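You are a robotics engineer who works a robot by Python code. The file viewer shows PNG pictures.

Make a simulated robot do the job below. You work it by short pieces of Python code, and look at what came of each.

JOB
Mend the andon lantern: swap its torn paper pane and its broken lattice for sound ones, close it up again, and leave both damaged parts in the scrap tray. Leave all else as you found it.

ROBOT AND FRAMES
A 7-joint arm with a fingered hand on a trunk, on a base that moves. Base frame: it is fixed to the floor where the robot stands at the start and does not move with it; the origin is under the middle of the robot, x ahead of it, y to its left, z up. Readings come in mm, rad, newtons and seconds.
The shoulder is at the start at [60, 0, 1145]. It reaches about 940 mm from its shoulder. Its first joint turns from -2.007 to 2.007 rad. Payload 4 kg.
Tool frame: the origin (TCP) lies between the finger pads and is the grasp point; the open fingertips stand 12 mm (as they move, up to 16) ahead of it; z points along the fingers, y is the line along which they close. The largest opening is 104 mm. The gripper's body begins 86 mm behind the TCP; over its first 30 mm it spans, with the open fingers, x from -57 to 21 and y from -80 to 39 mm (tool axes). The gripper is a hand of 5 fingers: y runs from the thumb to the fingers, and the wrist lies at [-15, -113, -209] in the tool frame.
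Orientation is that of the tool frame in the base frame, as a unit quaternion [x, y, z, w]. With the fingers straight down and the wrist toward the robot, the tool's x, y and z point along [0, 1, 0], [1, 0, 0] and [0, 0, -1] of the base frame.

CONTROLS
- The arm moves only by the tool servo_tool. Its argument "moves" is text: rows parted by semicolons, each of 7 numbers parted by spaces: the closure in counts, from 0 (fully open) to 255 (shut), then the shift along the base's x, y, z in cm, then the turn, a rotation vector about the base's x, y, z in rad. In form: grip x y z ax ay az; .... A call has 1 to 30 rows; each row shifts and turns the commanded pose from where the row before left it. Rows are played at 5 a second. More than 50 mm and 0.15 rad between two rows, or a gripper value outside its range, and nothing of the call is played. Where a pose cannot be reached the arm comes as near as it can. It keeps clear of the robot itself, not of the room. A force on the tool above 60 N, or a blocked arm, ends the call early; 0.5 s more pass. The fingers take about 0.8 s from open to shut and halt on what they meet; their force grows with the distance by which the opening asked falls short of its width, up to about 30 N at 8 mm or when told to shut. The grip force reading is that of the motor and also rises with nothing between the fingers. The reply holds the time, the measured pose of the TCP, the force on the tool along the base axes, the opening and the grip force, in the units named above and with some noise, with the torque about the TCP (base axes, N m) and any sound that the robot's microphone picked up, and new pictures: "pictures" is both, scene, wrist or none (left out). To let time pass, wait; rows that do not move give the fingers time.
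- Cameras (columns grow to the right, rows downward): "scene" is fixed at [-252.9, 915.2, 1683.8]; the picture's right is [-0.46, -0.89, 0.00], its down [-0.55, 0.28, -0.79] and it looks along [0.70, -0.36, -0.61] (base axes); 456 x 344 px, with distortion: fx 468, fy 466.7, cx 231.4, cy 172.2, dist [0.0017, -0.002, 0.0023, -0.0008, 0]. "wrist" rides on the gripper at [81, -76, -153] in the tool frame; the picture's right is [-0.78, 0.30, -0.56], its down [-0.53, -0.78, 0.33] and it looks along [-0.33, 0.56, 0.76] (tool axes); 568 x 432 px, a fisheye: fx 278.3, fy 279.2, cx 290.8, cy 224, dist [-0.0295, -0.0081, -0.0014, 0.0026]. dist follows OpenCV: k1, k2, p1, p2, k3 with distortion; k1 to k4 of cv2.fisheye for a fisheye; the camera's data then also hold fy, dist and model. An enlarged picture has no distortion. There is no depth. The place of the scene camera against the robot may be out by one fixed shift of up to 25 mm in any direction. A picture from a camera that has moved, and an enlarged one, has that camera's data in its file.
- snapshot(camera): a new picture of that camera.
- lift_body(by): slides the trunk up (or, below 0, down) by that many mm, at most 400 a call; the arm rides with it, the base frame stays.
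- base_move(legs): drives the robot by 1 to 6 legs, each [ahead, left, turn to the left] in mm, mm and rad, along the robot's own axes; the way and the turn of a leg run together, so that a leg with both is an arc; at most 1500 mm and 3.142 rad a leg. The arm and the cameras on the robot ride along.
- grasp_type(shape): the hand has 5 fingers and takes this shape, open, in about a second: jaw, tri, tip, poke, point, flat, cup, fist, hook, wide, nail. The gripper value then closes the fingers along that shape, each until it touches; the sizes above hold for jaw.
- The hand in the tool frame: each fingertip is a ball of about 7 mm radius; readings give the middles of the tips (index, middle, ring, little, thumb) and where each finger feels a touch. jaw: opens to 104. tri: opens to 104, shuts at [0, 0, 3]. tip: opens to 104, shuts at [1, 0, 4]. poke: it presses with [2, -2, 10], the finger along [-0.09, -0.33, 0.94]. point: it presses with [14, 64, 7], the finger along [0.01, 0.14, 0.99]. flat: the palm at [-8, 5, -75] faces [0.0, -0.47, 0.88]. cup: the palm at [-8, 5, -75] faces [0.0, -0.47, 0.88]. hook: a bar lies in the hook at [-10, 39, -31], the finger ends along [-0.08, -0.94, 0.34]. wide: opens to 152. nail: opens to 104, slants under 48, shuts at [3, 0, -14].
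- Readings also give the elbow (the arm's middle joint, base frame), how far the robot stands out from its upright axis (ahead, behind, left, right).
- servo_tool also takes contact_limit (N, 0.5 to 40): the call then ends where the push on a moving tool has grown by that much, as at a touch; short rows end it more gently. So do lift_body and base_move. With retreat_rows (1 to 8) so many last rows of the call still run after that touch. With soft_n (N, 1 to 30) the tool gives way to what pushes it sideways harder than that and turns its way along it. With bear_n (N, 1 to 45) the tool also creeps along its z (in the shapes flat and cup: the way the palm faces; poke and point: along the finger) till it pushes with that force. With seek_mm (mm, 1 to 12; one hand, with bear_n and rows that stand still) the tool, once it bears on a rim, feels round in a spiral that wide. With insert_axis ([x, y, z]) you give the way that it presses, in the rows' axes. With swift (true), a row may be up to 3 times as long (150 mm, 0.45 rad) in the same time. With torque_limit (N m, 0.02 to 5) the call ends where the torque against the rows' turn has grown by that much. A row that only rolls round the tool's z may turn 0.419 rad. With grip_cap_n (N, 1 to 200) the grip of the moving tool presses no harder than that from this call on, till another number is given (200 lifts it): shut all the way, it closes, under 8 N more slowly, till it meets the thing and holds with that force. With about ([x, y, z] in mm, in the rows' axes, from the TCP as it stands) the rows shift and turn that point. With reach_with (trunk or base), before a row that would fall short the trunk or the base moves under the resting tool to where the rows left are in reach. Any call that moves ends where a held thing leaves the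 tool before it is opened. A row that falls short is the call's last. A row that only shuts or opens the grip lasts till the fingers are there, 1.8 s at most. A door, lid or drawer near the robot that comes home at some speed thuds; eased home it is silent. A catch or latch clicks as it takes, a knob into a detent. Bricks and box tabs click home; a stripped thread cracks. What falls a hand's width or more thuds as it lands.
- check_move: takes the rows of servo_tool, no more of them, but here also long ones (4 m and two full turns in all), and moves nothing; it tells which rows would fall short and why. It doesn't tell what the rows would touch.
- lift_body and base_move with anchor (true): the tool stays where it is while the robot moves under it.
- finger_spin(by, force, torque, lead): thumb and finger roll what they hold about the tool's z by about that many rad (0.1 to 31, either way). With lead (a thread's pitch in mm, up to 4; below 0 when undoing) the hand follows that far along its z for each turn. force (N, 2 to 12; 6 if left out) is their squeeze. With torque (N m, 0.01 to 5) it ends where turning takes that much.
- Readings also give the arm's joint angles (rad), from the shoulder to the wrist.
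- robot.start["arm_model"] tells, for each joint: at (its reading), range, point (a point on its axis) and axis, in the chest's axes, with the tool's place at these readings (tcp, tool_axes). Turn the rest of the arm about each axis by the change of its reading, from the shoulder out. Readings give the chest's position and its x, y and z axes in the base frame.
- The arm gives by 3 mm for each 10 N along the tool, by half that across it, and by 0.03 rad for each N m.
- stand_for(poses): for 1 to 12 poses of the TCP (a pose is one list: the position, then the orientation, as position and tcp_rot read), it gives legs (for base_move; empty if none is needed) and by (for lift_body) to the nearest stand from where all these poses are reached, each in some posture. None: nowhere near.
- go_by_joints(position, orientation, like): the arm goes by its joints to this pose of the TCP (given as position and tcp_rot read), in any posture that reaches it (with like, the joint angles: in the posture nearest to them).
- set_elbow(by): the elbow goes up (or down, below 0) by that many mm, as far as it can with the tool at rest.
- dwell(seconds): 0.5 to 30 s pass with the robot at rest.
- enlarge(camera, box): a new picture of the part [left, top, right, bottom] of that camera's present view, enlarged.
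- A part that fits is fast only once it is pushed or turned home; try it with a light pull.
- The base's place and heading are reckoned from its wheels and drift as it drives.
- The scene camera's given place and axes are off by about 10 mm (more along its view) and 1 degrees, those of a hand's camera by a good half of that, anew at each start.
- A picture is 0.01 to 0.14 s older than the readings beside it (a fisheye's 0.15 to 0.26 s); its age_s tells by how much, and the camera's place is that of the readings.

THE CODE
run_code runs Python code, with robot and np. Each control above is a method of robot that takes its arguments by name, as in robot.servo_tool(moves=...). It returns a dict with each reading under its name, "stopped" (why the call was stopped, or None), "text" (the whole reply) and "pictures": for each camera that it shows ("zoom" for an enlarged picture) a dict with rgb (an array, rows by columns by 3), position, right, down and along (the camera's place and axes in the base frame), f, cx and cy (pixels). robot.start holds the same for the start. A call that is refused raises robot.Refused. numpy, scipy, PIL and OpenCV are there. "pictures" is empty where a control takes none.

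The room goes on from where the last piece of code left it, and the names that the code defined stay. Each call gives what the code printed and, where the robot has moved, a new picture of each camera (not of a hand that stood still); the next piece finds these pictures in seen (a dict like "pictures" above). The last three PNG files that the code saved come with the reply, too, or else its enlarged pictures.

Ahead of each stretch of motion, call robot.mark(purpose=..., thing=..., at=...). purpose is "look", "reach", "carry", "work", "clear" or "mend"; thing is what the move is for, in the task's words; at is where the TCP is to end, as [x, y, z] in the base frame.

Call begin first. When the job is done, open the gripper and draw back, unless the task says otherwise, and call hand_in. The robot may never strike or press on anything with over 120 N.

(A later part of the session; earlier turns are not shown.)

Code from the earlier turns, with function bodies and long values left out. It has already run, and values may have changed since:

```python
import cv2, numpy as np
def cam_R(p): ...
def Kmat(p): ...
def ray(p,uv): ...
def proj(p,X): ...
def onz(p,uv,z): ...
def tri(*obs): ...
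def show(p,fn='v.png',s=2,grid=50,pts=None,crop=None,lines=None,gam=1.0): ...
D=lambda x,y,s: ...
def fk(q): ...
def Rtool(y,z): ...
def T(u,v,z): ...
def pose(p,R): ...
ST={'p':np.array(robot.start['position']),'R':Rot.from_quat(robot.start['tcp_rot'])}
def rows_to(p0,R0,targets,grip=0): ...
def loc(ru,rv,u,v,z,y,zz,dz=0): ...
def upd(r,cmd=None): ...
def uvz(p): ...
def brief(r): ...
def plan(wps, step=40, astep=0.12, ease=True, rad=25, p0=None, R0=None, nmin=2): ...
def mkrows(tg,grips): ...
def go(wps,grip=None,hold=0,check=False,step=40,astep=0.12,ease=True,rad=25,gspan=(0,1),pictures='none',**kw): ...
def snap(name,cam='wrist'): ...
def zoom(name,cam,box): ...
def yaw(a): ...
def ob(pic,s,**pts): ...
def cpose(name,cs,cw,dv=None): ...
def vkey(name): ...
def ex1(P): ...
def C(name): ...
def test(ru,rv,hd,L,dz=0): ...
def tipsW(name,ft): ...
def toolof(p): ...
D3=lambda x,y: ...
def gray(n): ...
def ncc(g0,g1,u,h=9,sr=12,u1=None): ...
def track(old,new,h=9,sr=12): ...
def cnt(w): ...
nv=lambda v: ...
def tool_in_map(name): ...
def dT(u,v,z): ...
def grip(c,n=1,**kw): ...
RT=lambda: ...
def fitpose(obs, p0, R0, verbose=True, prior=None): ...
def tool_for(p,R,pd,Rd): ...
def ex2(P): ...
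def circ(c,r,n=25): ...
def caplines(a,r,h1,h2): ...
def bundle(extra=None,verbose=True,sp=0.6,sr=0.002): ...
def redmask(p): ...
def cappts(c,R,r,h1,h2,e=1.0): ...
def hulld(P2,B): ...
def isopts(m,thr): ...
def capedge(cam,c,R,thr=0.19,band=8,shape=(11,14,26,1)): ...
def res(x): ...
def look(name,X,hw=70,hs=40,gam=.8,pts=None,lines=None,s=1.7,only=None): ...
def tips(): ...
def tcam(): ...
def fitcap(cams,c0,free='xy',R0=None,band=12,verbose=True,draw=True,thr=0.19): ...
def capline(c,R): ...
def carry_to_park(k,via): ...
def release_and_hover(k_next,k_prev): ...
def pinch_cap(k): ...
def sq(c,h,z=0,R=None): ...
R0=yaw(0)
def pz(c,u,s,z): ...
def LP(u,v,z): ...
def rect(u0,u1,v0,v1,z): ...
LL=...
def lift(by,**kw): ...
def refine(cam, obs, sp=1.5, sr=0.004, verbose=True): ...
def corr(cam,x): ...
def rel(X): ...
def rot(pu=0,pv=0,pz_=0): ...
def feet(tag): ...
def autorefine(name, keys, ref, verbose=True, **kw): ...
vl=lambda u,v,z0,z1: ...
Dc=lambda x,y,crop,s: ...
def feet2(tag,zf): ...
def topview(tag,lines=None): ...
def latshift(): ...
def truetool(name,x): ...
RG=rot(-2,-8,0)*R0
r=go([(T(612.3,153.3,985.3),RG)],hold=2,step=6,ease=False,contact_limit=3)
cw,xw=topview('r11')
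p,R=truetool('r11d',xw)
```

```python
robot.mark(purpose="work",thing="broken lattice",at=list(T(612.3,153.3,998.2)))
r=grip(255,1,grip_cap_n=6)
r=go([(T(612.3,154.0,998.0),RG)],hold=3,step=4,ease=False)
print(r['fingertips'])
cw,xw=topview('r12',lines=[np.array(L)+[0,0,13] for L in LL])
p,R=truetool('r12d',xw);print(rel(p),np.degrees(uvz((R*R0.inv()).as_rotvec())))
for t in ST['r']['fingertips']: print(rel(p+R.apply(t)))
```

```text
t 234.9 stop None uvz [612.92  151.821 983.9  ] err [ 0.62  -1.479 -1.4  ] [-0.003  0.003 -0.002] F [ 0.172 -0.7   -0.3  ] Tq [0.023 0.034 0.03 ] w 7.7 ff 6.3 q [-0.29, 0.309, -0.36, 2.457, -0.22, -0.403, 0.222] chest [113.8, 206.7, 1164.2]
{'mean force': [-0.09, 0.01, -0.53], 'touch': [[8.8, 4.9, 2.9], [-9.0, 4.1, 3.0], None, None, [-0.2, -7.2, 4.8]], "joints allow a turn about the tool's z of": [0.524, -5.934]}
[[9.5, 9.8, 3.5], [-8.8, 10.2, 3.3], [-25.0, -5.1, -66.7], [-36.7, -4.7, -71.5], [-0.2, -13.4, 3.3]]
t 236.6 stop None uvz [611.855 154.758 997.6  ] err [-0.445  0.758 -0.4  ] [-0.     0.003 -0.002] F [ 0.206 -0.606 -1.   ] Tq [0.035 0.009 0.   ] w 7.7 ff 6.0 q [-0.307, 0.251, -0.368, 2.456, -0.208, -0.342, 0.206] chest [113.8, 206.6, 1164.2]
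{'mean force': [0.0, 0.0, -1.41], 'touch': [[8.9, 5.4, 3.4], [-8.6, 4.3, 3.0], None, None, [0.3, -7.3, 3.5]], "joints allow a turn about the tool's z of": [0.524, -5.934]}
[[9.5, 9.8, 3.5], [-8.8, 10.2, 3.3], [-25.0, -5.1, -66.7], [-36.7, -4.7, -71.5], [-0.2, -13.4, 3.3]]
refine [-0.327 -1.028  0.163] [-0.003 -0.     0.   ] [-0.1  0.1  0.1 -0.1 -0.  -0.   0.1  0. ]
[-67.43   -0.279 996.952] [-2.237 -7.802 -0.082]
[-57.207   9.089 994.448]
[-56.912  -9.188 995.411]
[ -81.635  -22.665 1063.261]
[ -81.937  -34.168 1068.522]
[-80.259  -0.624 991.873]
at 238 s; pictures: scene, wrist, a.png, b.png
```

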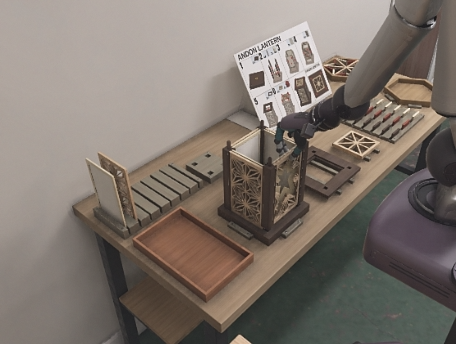

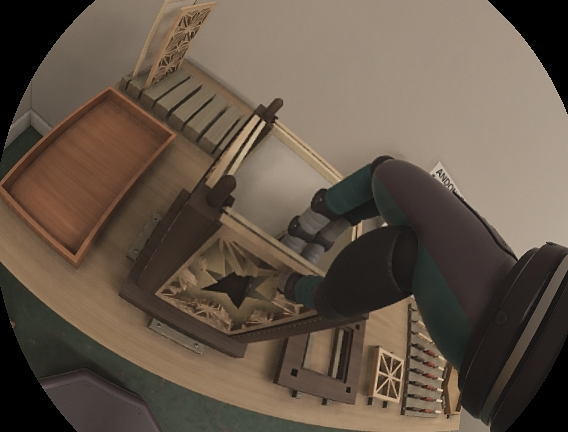

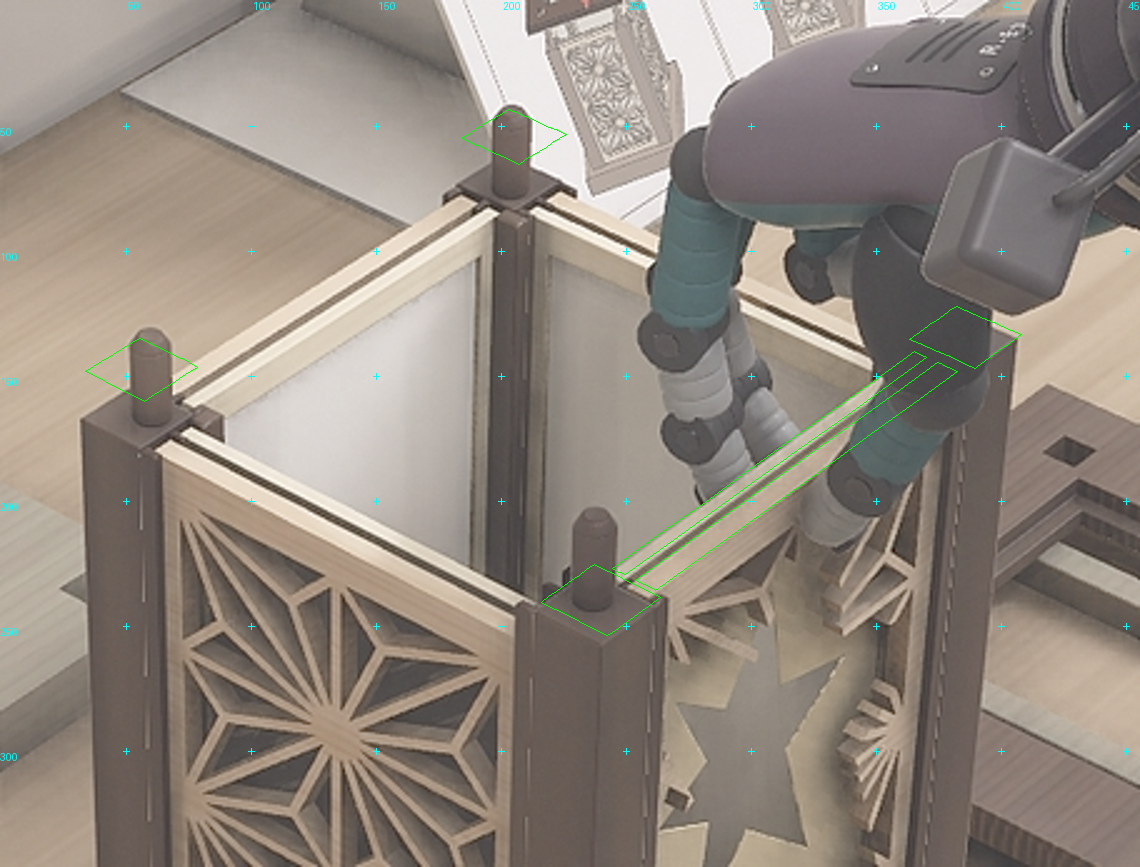

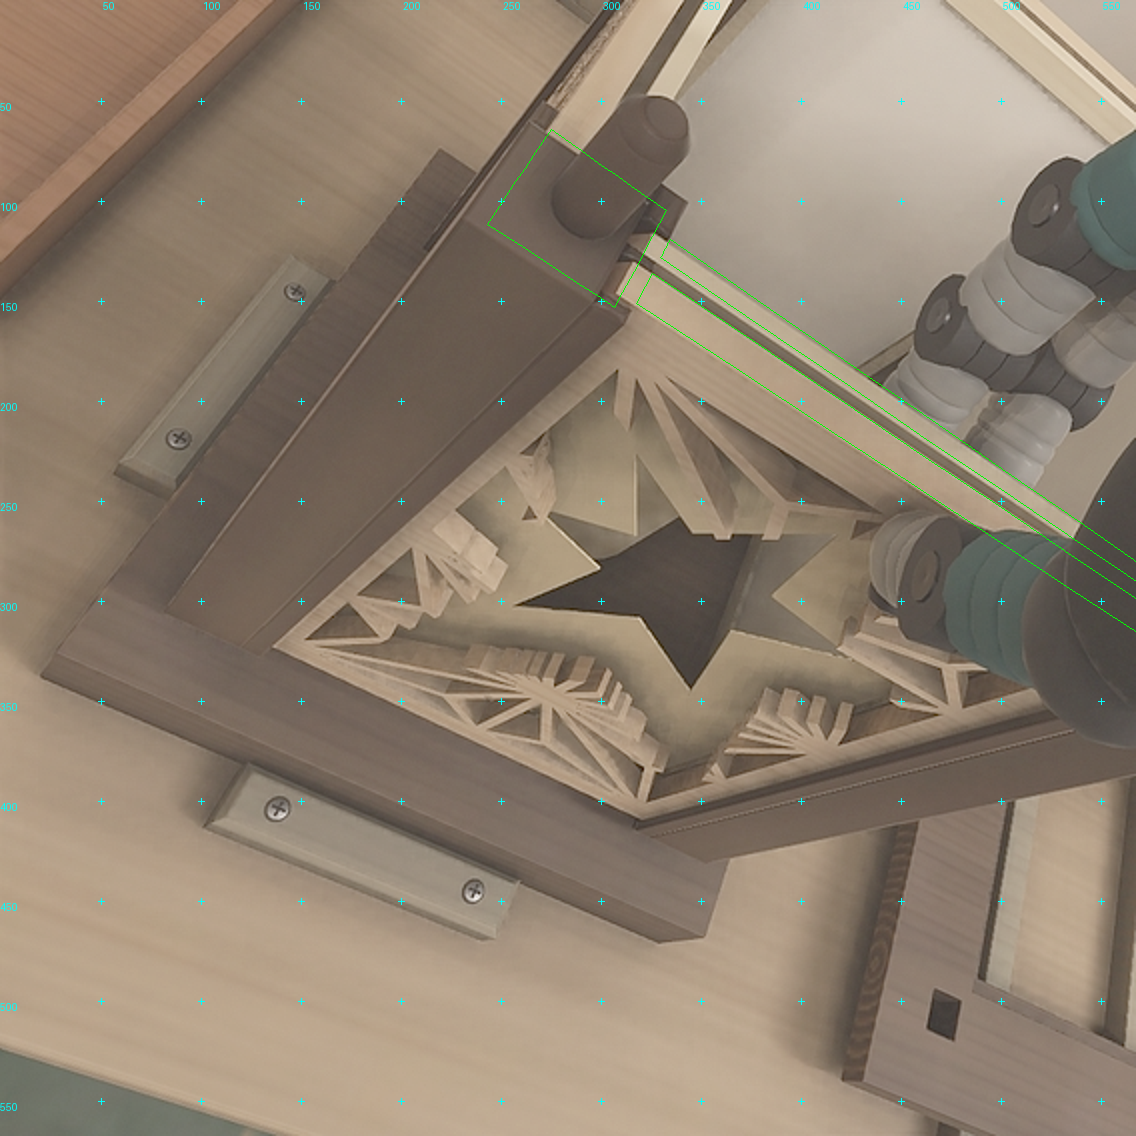

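```python
cs2,cw2=feet2('r12f',786.3+12)
```

```text
refine [-0.323 -1.092  0.269] [-0.003 -0.     0.001] [ 0.1  0.1 -0.  -0.  -0.   0.  -0.1 -0. ]
at 242 s; pictures: a.png, b.png, c.png
```

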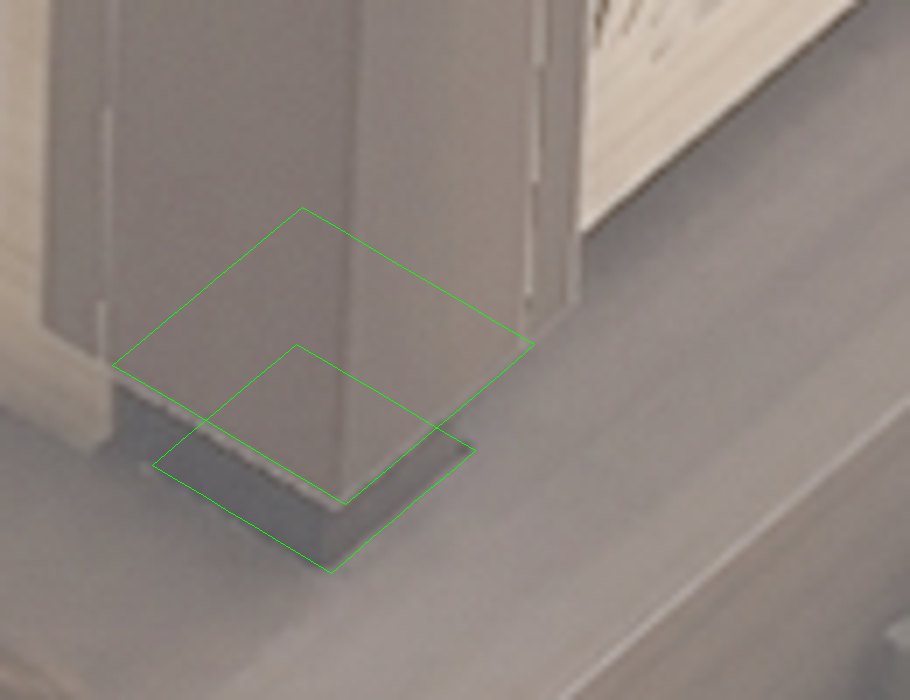

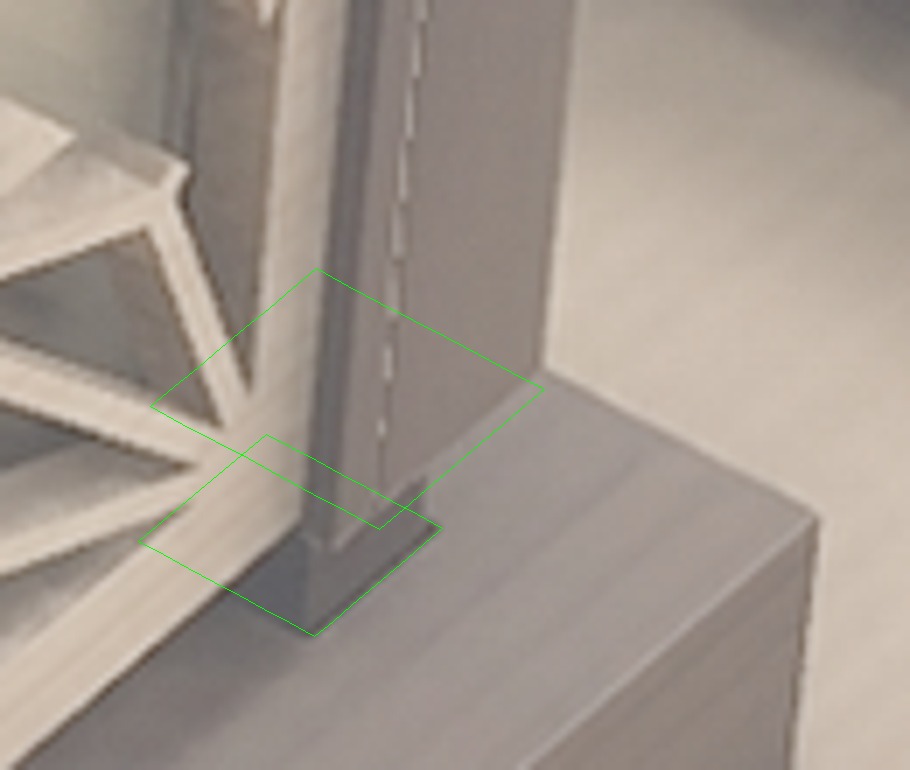

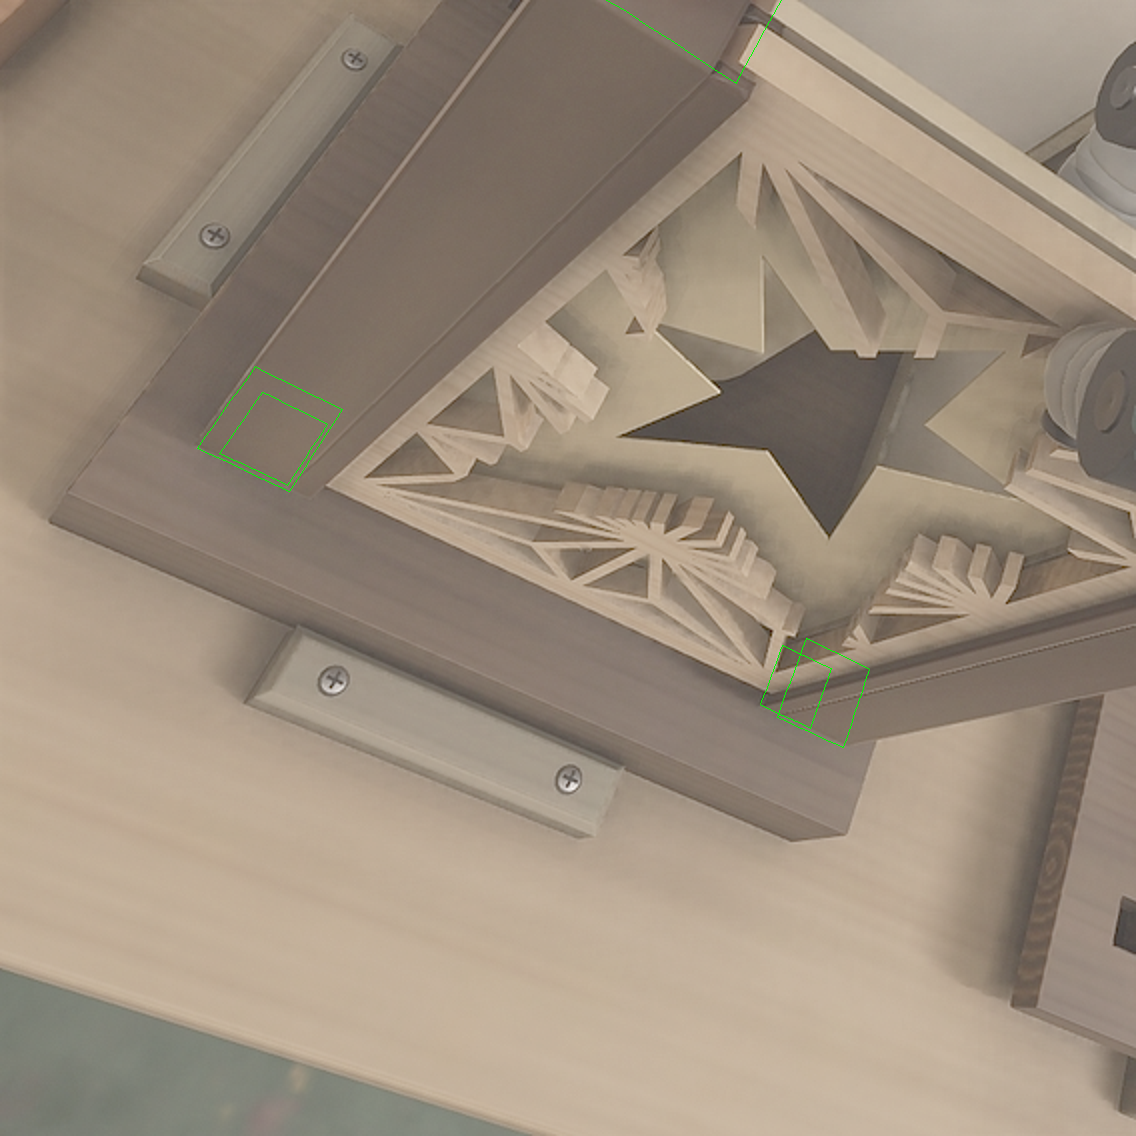

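```python
robot.mark(purpose="work",thing="broken lattice",at=list(T(632.3,153.0,998.3)))
r=go([(T(628.7,152.8,998.3),RG)],hold=2,step=2.5,ease=False)
print(r['fingertips'])
ok=(r.get('touch') is not None) and not r['stopped']
if ok and uvz(r['mean force'])[0]<-1.5:
    tg=[(dT(1.4,0,0),RG),(dT(2.6,0,0),RG),(dT(3.4,0,0),RG)];tg+=[tg[-1]]*2
    gs=[cnt(6),cnt(9.3),cnt(12.5)]+[cnt(12.5)]*2
    r=robot.servo_tool(moves=mkrows(tg,gs),pictures='none');ST['grip']=gs[-1];upd(r,tg[-1]);brief(r);print(r['fingertips'])
cw,xw=topview('r13',lines=[rect(-60,-54,56,-56,997.5)])
p,R=truetool('r13d',xw);print(rel(p),np.degrees(uvz((R*R0.inv()).as_rotvec())))
for t in ST['r']['fingertips']: print(rel(p+R.apply(t)))
```

```text
t 244.5 stop None uvz [625.409 152.839 996.5  ] err [-3.291  0.039 -1.8  ] [-0.002  0.005 -0.   ] F [-4.494 -0.078 -0.6  ] Tq [-0.005  0.044  0.   ] w 6.9 ff 6.3 q [-0.278, 0.281, -0.344, 2.409, -0.241, -0.326, 0.237] chest [112.6, 205.6, 1164.4]
{'mean force': [-3.77, -1.08, -0.18], 'touch': [[8.3, 3.8, 3.2], [-9.6, 4.2, 2.5], None, None, [-0.3, -9.1, 4.3]], "joints allow a turn about the tool's z of": [0.698, -5.934]}
[[8.9, 9.2, 3.8], [-8.9, 8.9, 4.5], [-25.0, -5.1, -66.7], [-36.7, -4.7, -71.5], [-0.1, -13.4, 2.8]]
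t 246.5 stop None uvz [629.999 151.713 997.3  ] err [-2.101 -1.087 -1.   ] [-0.001  0.002 -0.   ] F [-4.596 -0.36   0.1  ] Tq [ 0.009 -0.003  0.05 ] w 12.9 ff 0.1 q [-0.271, 0.29, -0.339, 2.395, -0.246, -0.323, 0.244] chest [112.6, 205.6, 1164.4]
{'mean force': [-3.63, -0.85, -0.03], 'touch': [None, None, None, None, [-0.9, -12.7, 4.5]], "joints allow a turn about the tool's z of": [4.014, -5.934]}
[[9.2, 12.1, 4.2], [-8.9, 12.2, 4.2], [-25.0, -5.1, -66.7], [-36.7, -4.7, -71.5], [0.0, -19.1, 2.7]]
refine [ 0.139 -0.639  0.223] [-0.001 -0.001  0.001] [ 0.   0.1  0.  -0.  -0.1 -0.   0.  -0. ]
[-47.843  -2.803 996.801] [-2.11  -7.719 -0.023]
[-35.262   6.262 993.929]
[-35.215 -11.825 994.606]
[ -61.924  -25.347 1063.083]
[ -62.206  -36.862 1068.319]
[-66.407  -2.941 991.562]
at 247 s; pictures: scene, wrist, a.png, b.png
```

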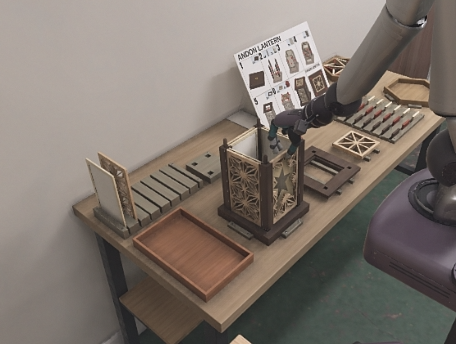

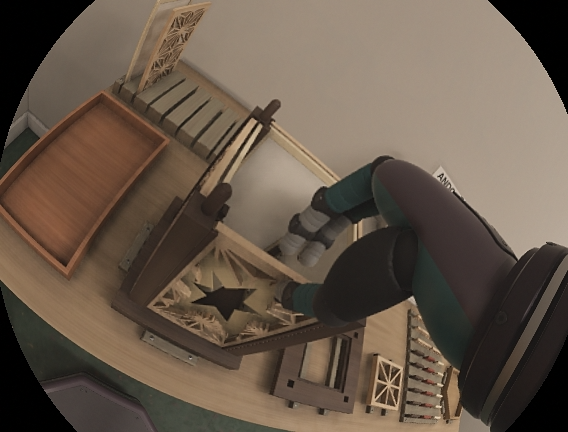

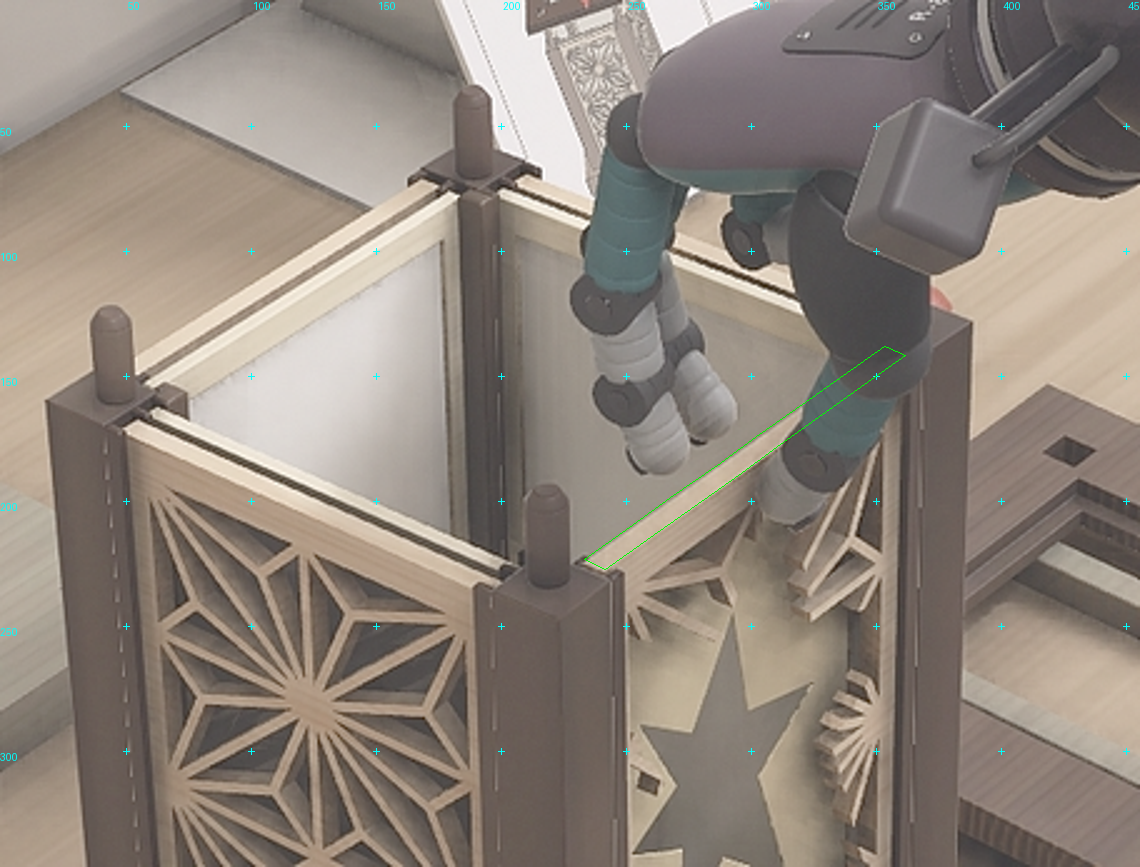

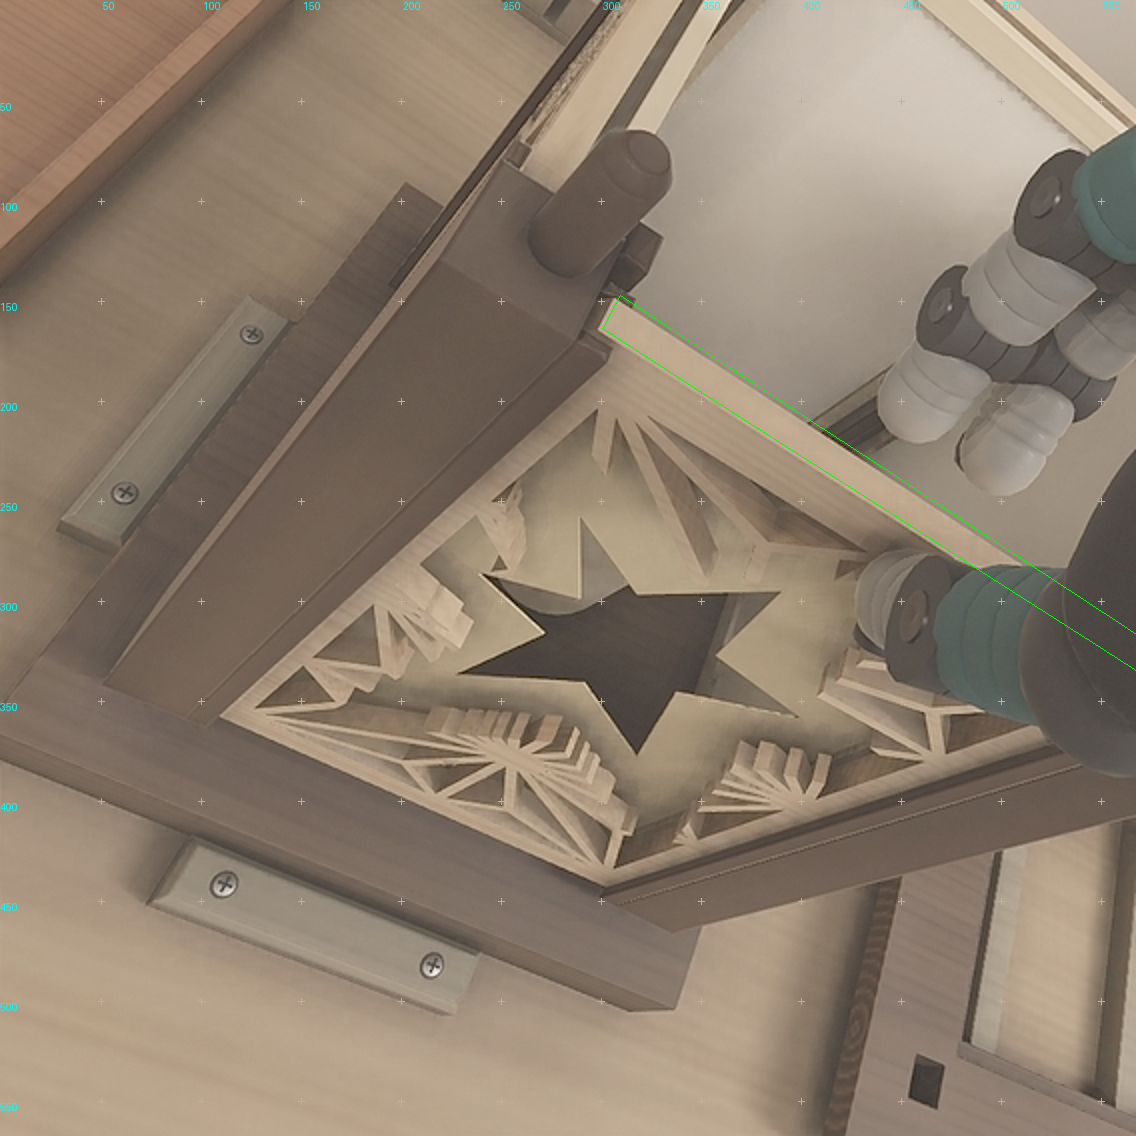

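```python
robot.mark(purpose="reach",thing="broken lattice",at=list(dT(-7,0,0)))
r=go([(dT(-1.0,0.3,0.2),RG)],grip=255,hold=5,step=1,ease=False,grip_cap_n=5)
print(r['fingertips'])
for i in range(4):
    t=r.get('touch')
    if r['stopped'] or t is None or (t[0] is not None or t[1] is not None): break
    r=go([(dT(-2.0,0.2,0),RG)],hold=3,step=0.7,ease=False)
    print(r['fingertips'])
cw,xw=topview('r14',lines=[rect(-60,-54,56,-56,997.5)])
p,R=truetool('r14d',xw);print(rel(p),np.degrees(uvz((R*R0.inv()).as_rotvec())))
for t in ST['r']['fingertips']: print(rel(p+R.apply(t)))
```

```text
t 257.7 stop None uvz [629.153 152.019 997.2  ] err [-1.947 -1.081 -1.3  ] [-0.001  0.002 -0.   ] F [-4.449 -0.838 -1.   ] Tq [-0.009  0.035  0.01 ] w 11.1 ff 5.0 q [-0.274, 0.286, -0.34, 2.398, -0.243, -0.323, 0.241] chest [112.7, 205.6, 1164.4]
{'mean force': [-3.7, -1.57, -0.5], 'touch': [None, None, None, None, [-0.3, -8.5, 3.7]], "joints allow a turn about the tool's z of": [4.014, -5.934]}
[[8.7, 8.0, 3.9], [-9.1, 7.8, 1.7], [-25.1, -5.3, -64.1], [-35.7, -5.8, -68.7], [0.4, -14.8, 3.3]]
t 259.2 stop None uvz [627.852 153.126 997.3  ] err [-1.248 -0.174 -1.2  ] [-0.002  0.005 -0.002] F [-3.067  0.045  0.   ] Tq [-0.009  0.035  0.02 ] w 8.6 ff 5.4 q [-0.278, 0.283, -0.344, 2.403, -0.239, -0.323, 0.237] chest [112.7, 205.6, 1164.4]
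{'mean force': [-4.05, -1.46, -0.44], 'touch': [None, None, None, None, [-0.1, -8.3, 4.2]], "joints allow a turn about the tool's z of": [0.698, -5.934]}
[[7.3, 6.2, 2.1], [-8.4, 7.6, 2.0], [-25.1, -5.3, -64.1], [-35.7, -5.8, -68.7], [-0.2, -13.5, 3.7]]
t 260.7 stop None uvz [625.691 152.737 995.8  ] err [-1.409 -0.763 -2.7  ] [-0.003  0.006 -0.002] F [-3.571  0.12   0.   ] Tq [ 0.003 -0.022  0.01 ] w 7.6 ff 5.0 q [-0.279, 0.283, -0.346, 2.412, -0.236, -0.33, 0.234] chest [112.7, 205.7, 1164.4]
{'mean force': [-3.48, -1.74, -0.6], 'touch': [None, None, None, None, [-0.8, -6.8, 3.8]], "joints allow a turn about the tool's z of": [0.698, -5.934]}
[[7.5, 6.9, 3.2], [-9.4, 5.5, 1.7], [-25.1, -5.3, -64.1], [-35.7, -5.8, -68.7], [0.0, -12.5, 2.7]]
t 262.4 stop None uvz [624.1   153.631 996.8  ] err [-1.    -0.069 -1.7  ] [ 0.001  0.005 -0.002] F [-2.338 -1.176  0.5  ] Tq [-0.032  0.001  0.03 ] w 4.6 ff 5.0 q [-0.286, 0.278, -0.349, 2.417, -0.229, -0.332, 0.229] chest [112.9, 205.7, 1164.4]
{'mean force': [-2.44, -1.12, 0.01], 'touch': [[7.7, -0.2, 2.3], [-8.6, 0.7, 2.4], None, None, [-0.2, -6.0, 4.1]], "joints allow a turn about the tool's z of": [0.698, -5.934]}
[[7.9, 6.1, 3.4], [-8.8, 6.1, 2.9], [-25.1, -5.3, -64.1], [-35.7, -5.8, -68.7], [-0.1, -11.6, 2.7]]
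refine [ 0.223 -0.224 -0.411] [-0.001 -0.     0.001] [ 0.   0.  -0.  -0.1 -0.   0.  -0.   0.1]
[-55.241  -1.954 996.233] [-2.117 -7.701 -0.071]
[-48.711   5.823 993.393]
[-48.84  -10.847 994.501]
[ -69.172  -24.677 1059.923]
[ -70.323  -35.1   1064.801]
[-66.375  -2.168 992.008]
at 262 s; pictures: scene, wrist, a.png, b.png
```

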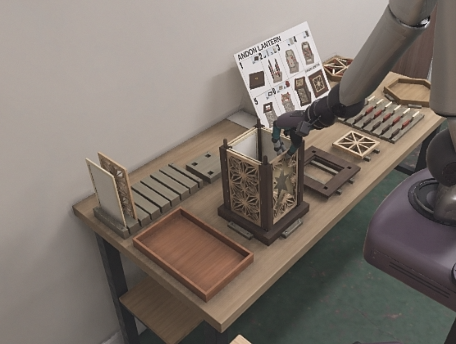

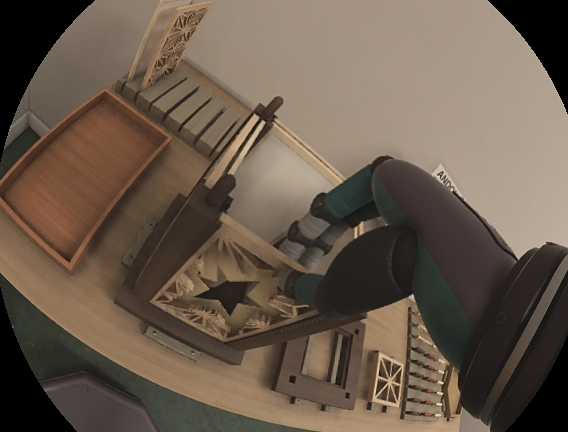

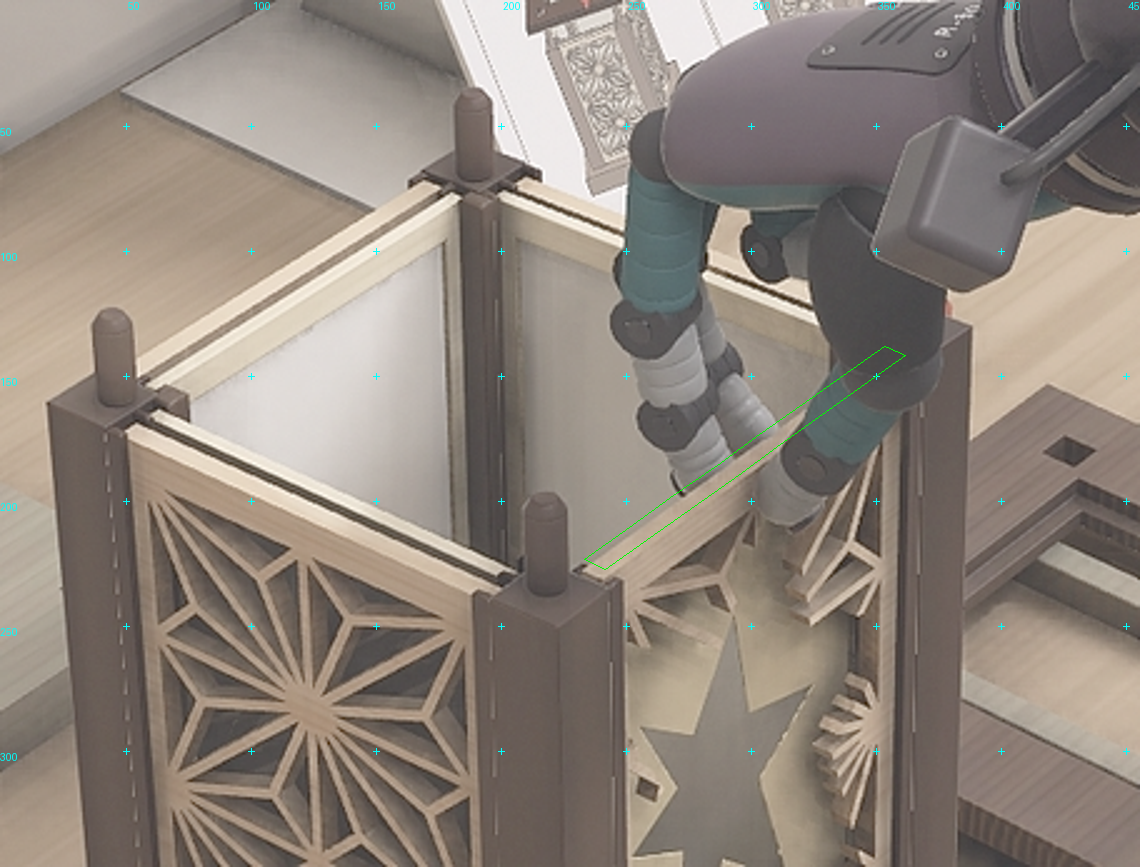

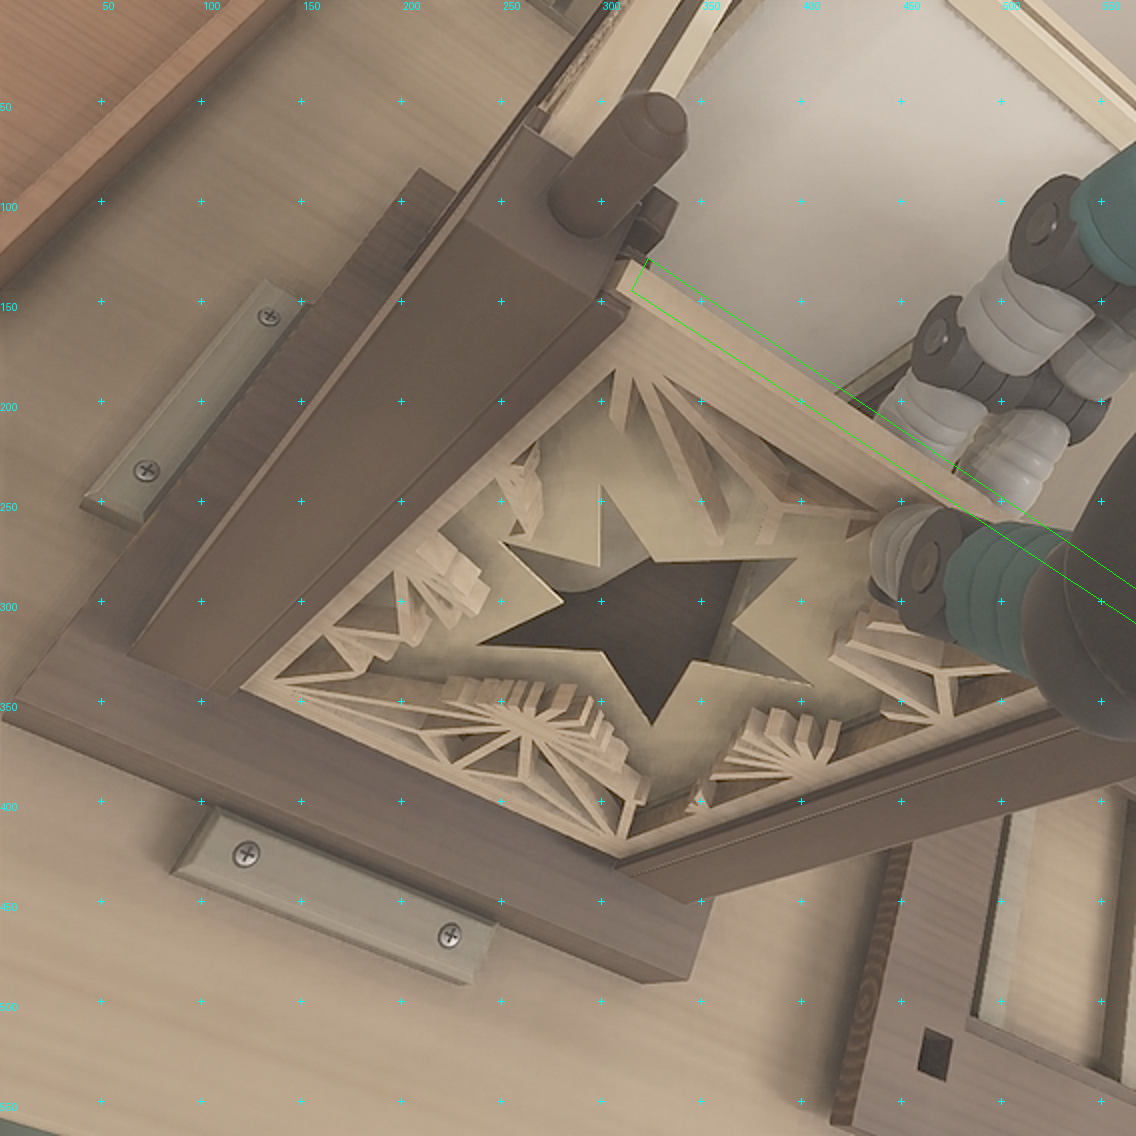

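```python
robot.mark(purpose="work",thing="broken lattice",at=list(T(610.0,153.3,998.0)))
r=go([(T(610.0,153.3,997.8),RG)],hold=2,step=2.2,ease=False)
print(r['fingertips'])
cw,xw=topview('r15',lines=LL)
p,R=truetool('r15d',xw);print(rel(p),np.degrees(uvz((R*R0.inv()).as_rotvec())))
for t in ST['r']['fingertips']: print(rel(p+R.apply(t)))
```

```text
t 264.4 stop None uvz [609.297 152.385 996.4  ] err [-0.703 -0.915 -1.4  ] [-0.001  0.002  0.001] F [0.638 1.471 1.6  ] Tq [-0.006  0.013  0.05 ] w 4.4 ff 4.9 q [-0.297, 0.25, -0.363, 2.463, -0.215, -0.349, 0.206] chest [113.0, 205.8, 1164.4]
{'mean force': [0.32, -0.12, 1.91], 'touch': [[9.0, 1.2, 3.3], [-7.7, 1.4, 5.7], None, None, [0.0, -6.5, 4.1]], "joints allow a turn about the tool's z of": [0.524, -5.934]}
[[8.8, 5.9, 4.4], [-8.8, 6.1, 2.9], [-25.1, -5.3, -64.1], [-35.7, -5.8, -68.7], [-0.1, -11.6, 2.7]]
refine [ 0.078 -0.889  0.489] [-0.003 -0.001  0.001] [-0.   0.   0.2  0.  -0.   0.1 -0.  -0. ]
[-69.67   -2.118 996.474] [-2.178 -7.971 -0.053]
[-63.186   6.519 992.605]
[-63.258 -11.011 994.783]
[ -83.894  -24.776 1060.123]
[ -85.064  -35.195 1065.007]
[-80.784  -2.34  992.198]
at 264 s; pictures: scene, wrist, a.png, b.png
```

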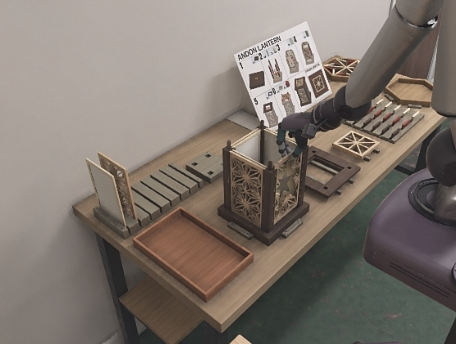

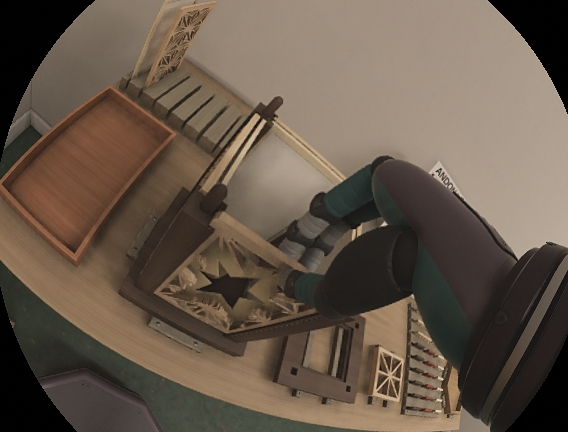

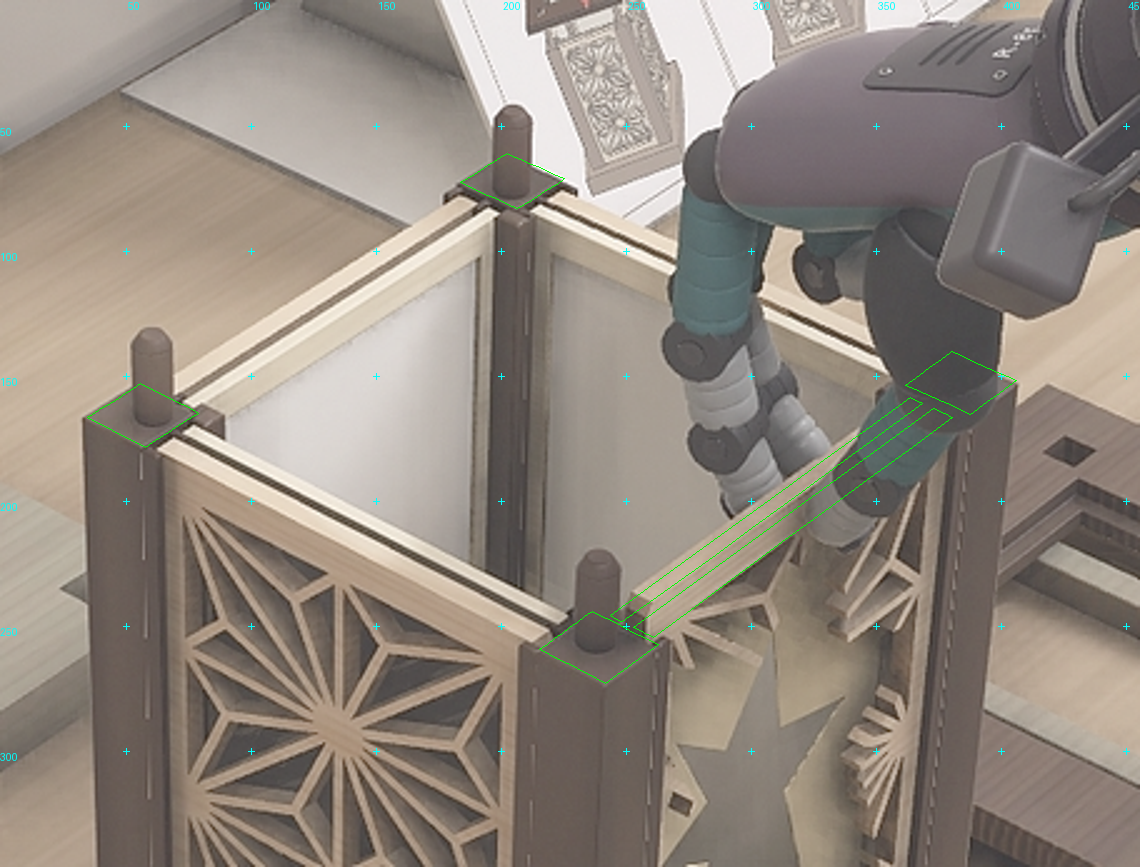

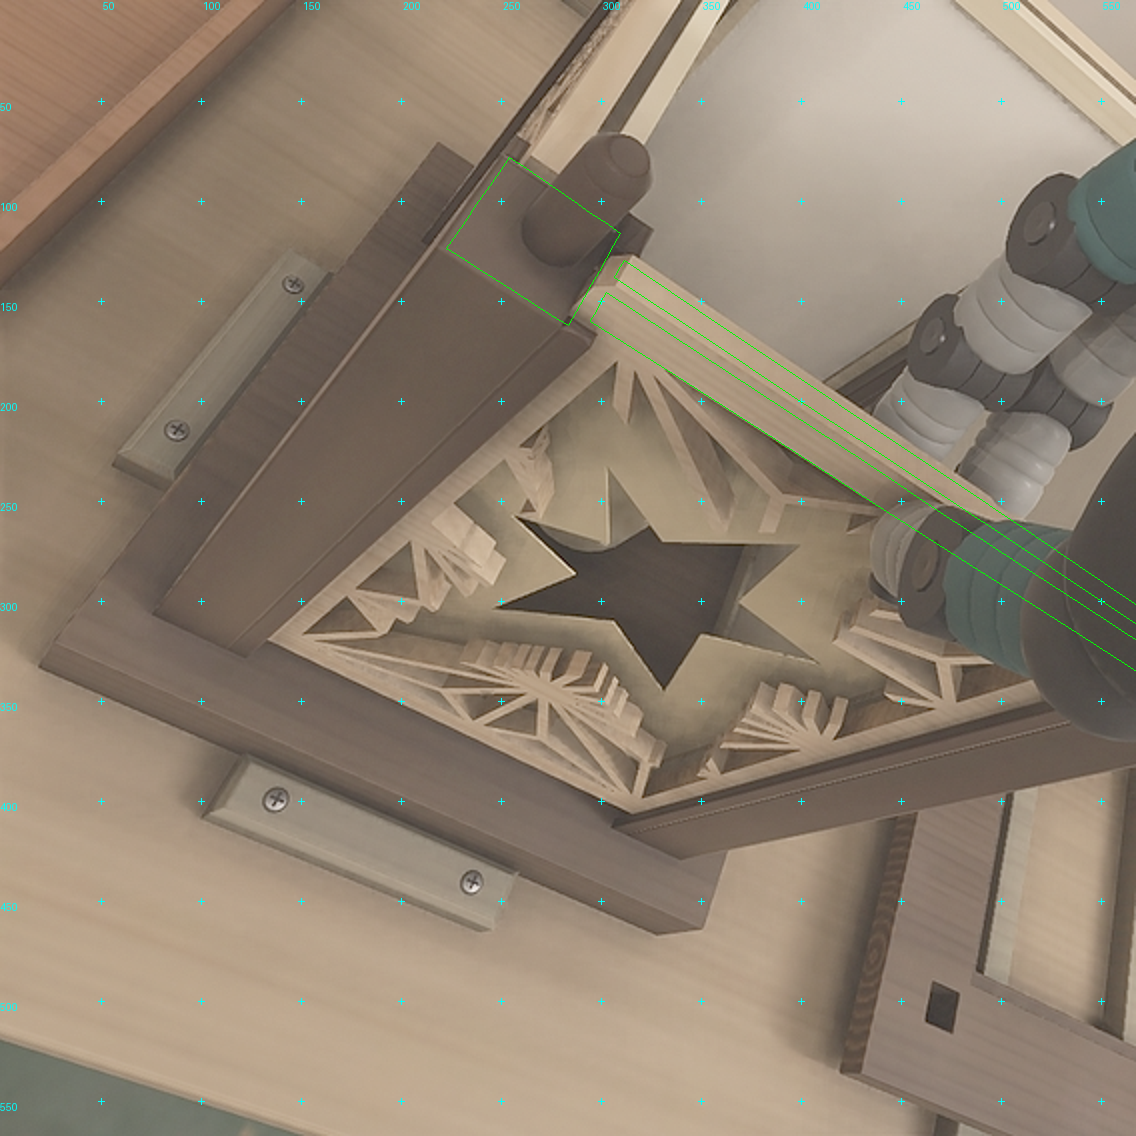

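```python
robot.mark(purpose="carry",thing="broken lattice",at=list(T(610.8,153.3,1030)))
RG3=rot(-2,-3,0)*R0
r=go([(T(610.8,153.3,1030),RG3)],hold=2,step=6,ease=True)
print(r['fingertips'])
cw,xw=topview('r16',lines=LL)
p,R=truetool('r16d',xw);print(rel(p),np.degrees(uvz((R*R0.inv()).as_rotvec())))
for t in ST['r']['fingertips']: print(rel(p+R.apply(t)))
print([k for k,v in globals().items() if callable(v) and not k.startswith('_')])
print(robot.start['arm_model'])
```

```text
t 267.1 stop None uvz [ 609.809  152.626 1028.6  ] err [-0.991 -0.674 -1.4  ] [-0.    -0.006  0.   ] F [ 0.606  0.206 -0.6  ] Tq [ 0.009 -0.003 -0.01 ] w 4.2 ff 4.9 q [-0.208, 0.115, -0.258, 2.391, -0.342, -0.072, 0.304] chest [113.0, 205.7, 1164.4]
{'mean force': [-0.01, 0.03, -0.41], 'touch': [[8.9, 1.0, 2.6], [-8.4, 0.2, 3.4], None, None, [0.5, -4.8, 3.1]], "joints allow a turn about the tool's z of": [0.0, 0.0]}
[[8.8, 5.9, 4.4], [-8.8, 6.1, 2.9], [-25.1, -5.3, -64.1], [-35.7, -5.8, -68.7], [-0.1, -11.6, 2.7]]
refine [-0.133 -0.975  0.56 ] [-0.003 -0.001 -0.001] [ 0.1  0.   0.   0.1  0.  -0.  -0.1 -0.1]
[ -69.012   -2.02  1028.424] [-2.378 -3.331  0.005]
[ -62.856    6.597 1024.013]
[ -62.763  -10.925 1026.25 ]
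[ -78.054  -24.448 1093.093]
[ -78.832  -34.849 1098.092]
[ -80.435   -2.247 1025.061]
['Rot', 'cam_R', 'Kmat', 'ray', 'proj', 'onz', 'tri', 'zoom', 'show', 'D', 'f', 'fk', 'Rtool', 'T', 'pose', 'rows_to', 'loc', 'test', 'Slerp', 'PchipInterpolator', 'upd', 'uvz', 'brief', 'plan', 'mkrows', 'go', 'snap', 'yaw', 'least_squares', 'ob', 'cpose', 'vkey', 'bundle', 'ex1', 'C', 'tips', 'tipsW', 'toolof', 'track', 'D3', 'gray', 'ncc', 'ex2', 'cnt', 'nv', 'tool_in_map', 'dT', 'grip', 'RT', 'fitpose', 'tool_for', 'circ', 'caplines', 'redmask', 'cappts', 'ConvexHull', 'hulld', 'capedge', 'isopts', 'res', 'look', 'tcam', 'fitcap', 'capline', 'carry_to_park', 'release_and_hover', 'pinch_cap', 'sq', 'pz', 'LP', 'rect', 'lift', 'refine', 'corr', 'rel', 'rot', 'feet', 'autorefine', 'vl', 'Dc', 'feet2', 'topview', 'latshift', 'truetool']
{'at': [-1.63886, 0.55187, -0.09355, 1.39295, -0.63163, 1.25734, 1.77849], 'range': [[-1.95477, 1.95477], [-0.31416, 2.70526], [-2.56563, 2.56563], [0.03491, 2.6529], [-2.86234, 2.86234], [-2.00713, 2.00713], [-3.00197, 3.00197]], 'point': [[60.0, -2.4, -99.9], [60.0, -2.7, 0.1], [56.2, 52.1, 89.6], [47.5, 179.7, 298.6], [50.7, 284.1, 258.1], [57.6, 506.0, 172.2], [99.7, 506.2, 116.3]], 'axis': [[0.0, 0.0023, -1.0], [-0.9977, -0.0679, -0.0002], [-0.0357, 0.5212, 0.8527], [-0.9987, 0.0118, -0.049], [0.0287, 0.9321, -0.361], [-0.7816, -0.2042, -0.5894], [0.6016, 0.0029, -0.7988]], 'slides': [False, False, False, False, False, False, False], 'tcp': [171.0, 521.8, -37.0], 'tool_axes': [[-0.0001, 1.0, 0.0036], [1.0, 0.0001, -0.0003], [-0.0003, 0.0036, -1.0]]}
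at 267 s; pictures: scene, wrist, a.png, b.png
```

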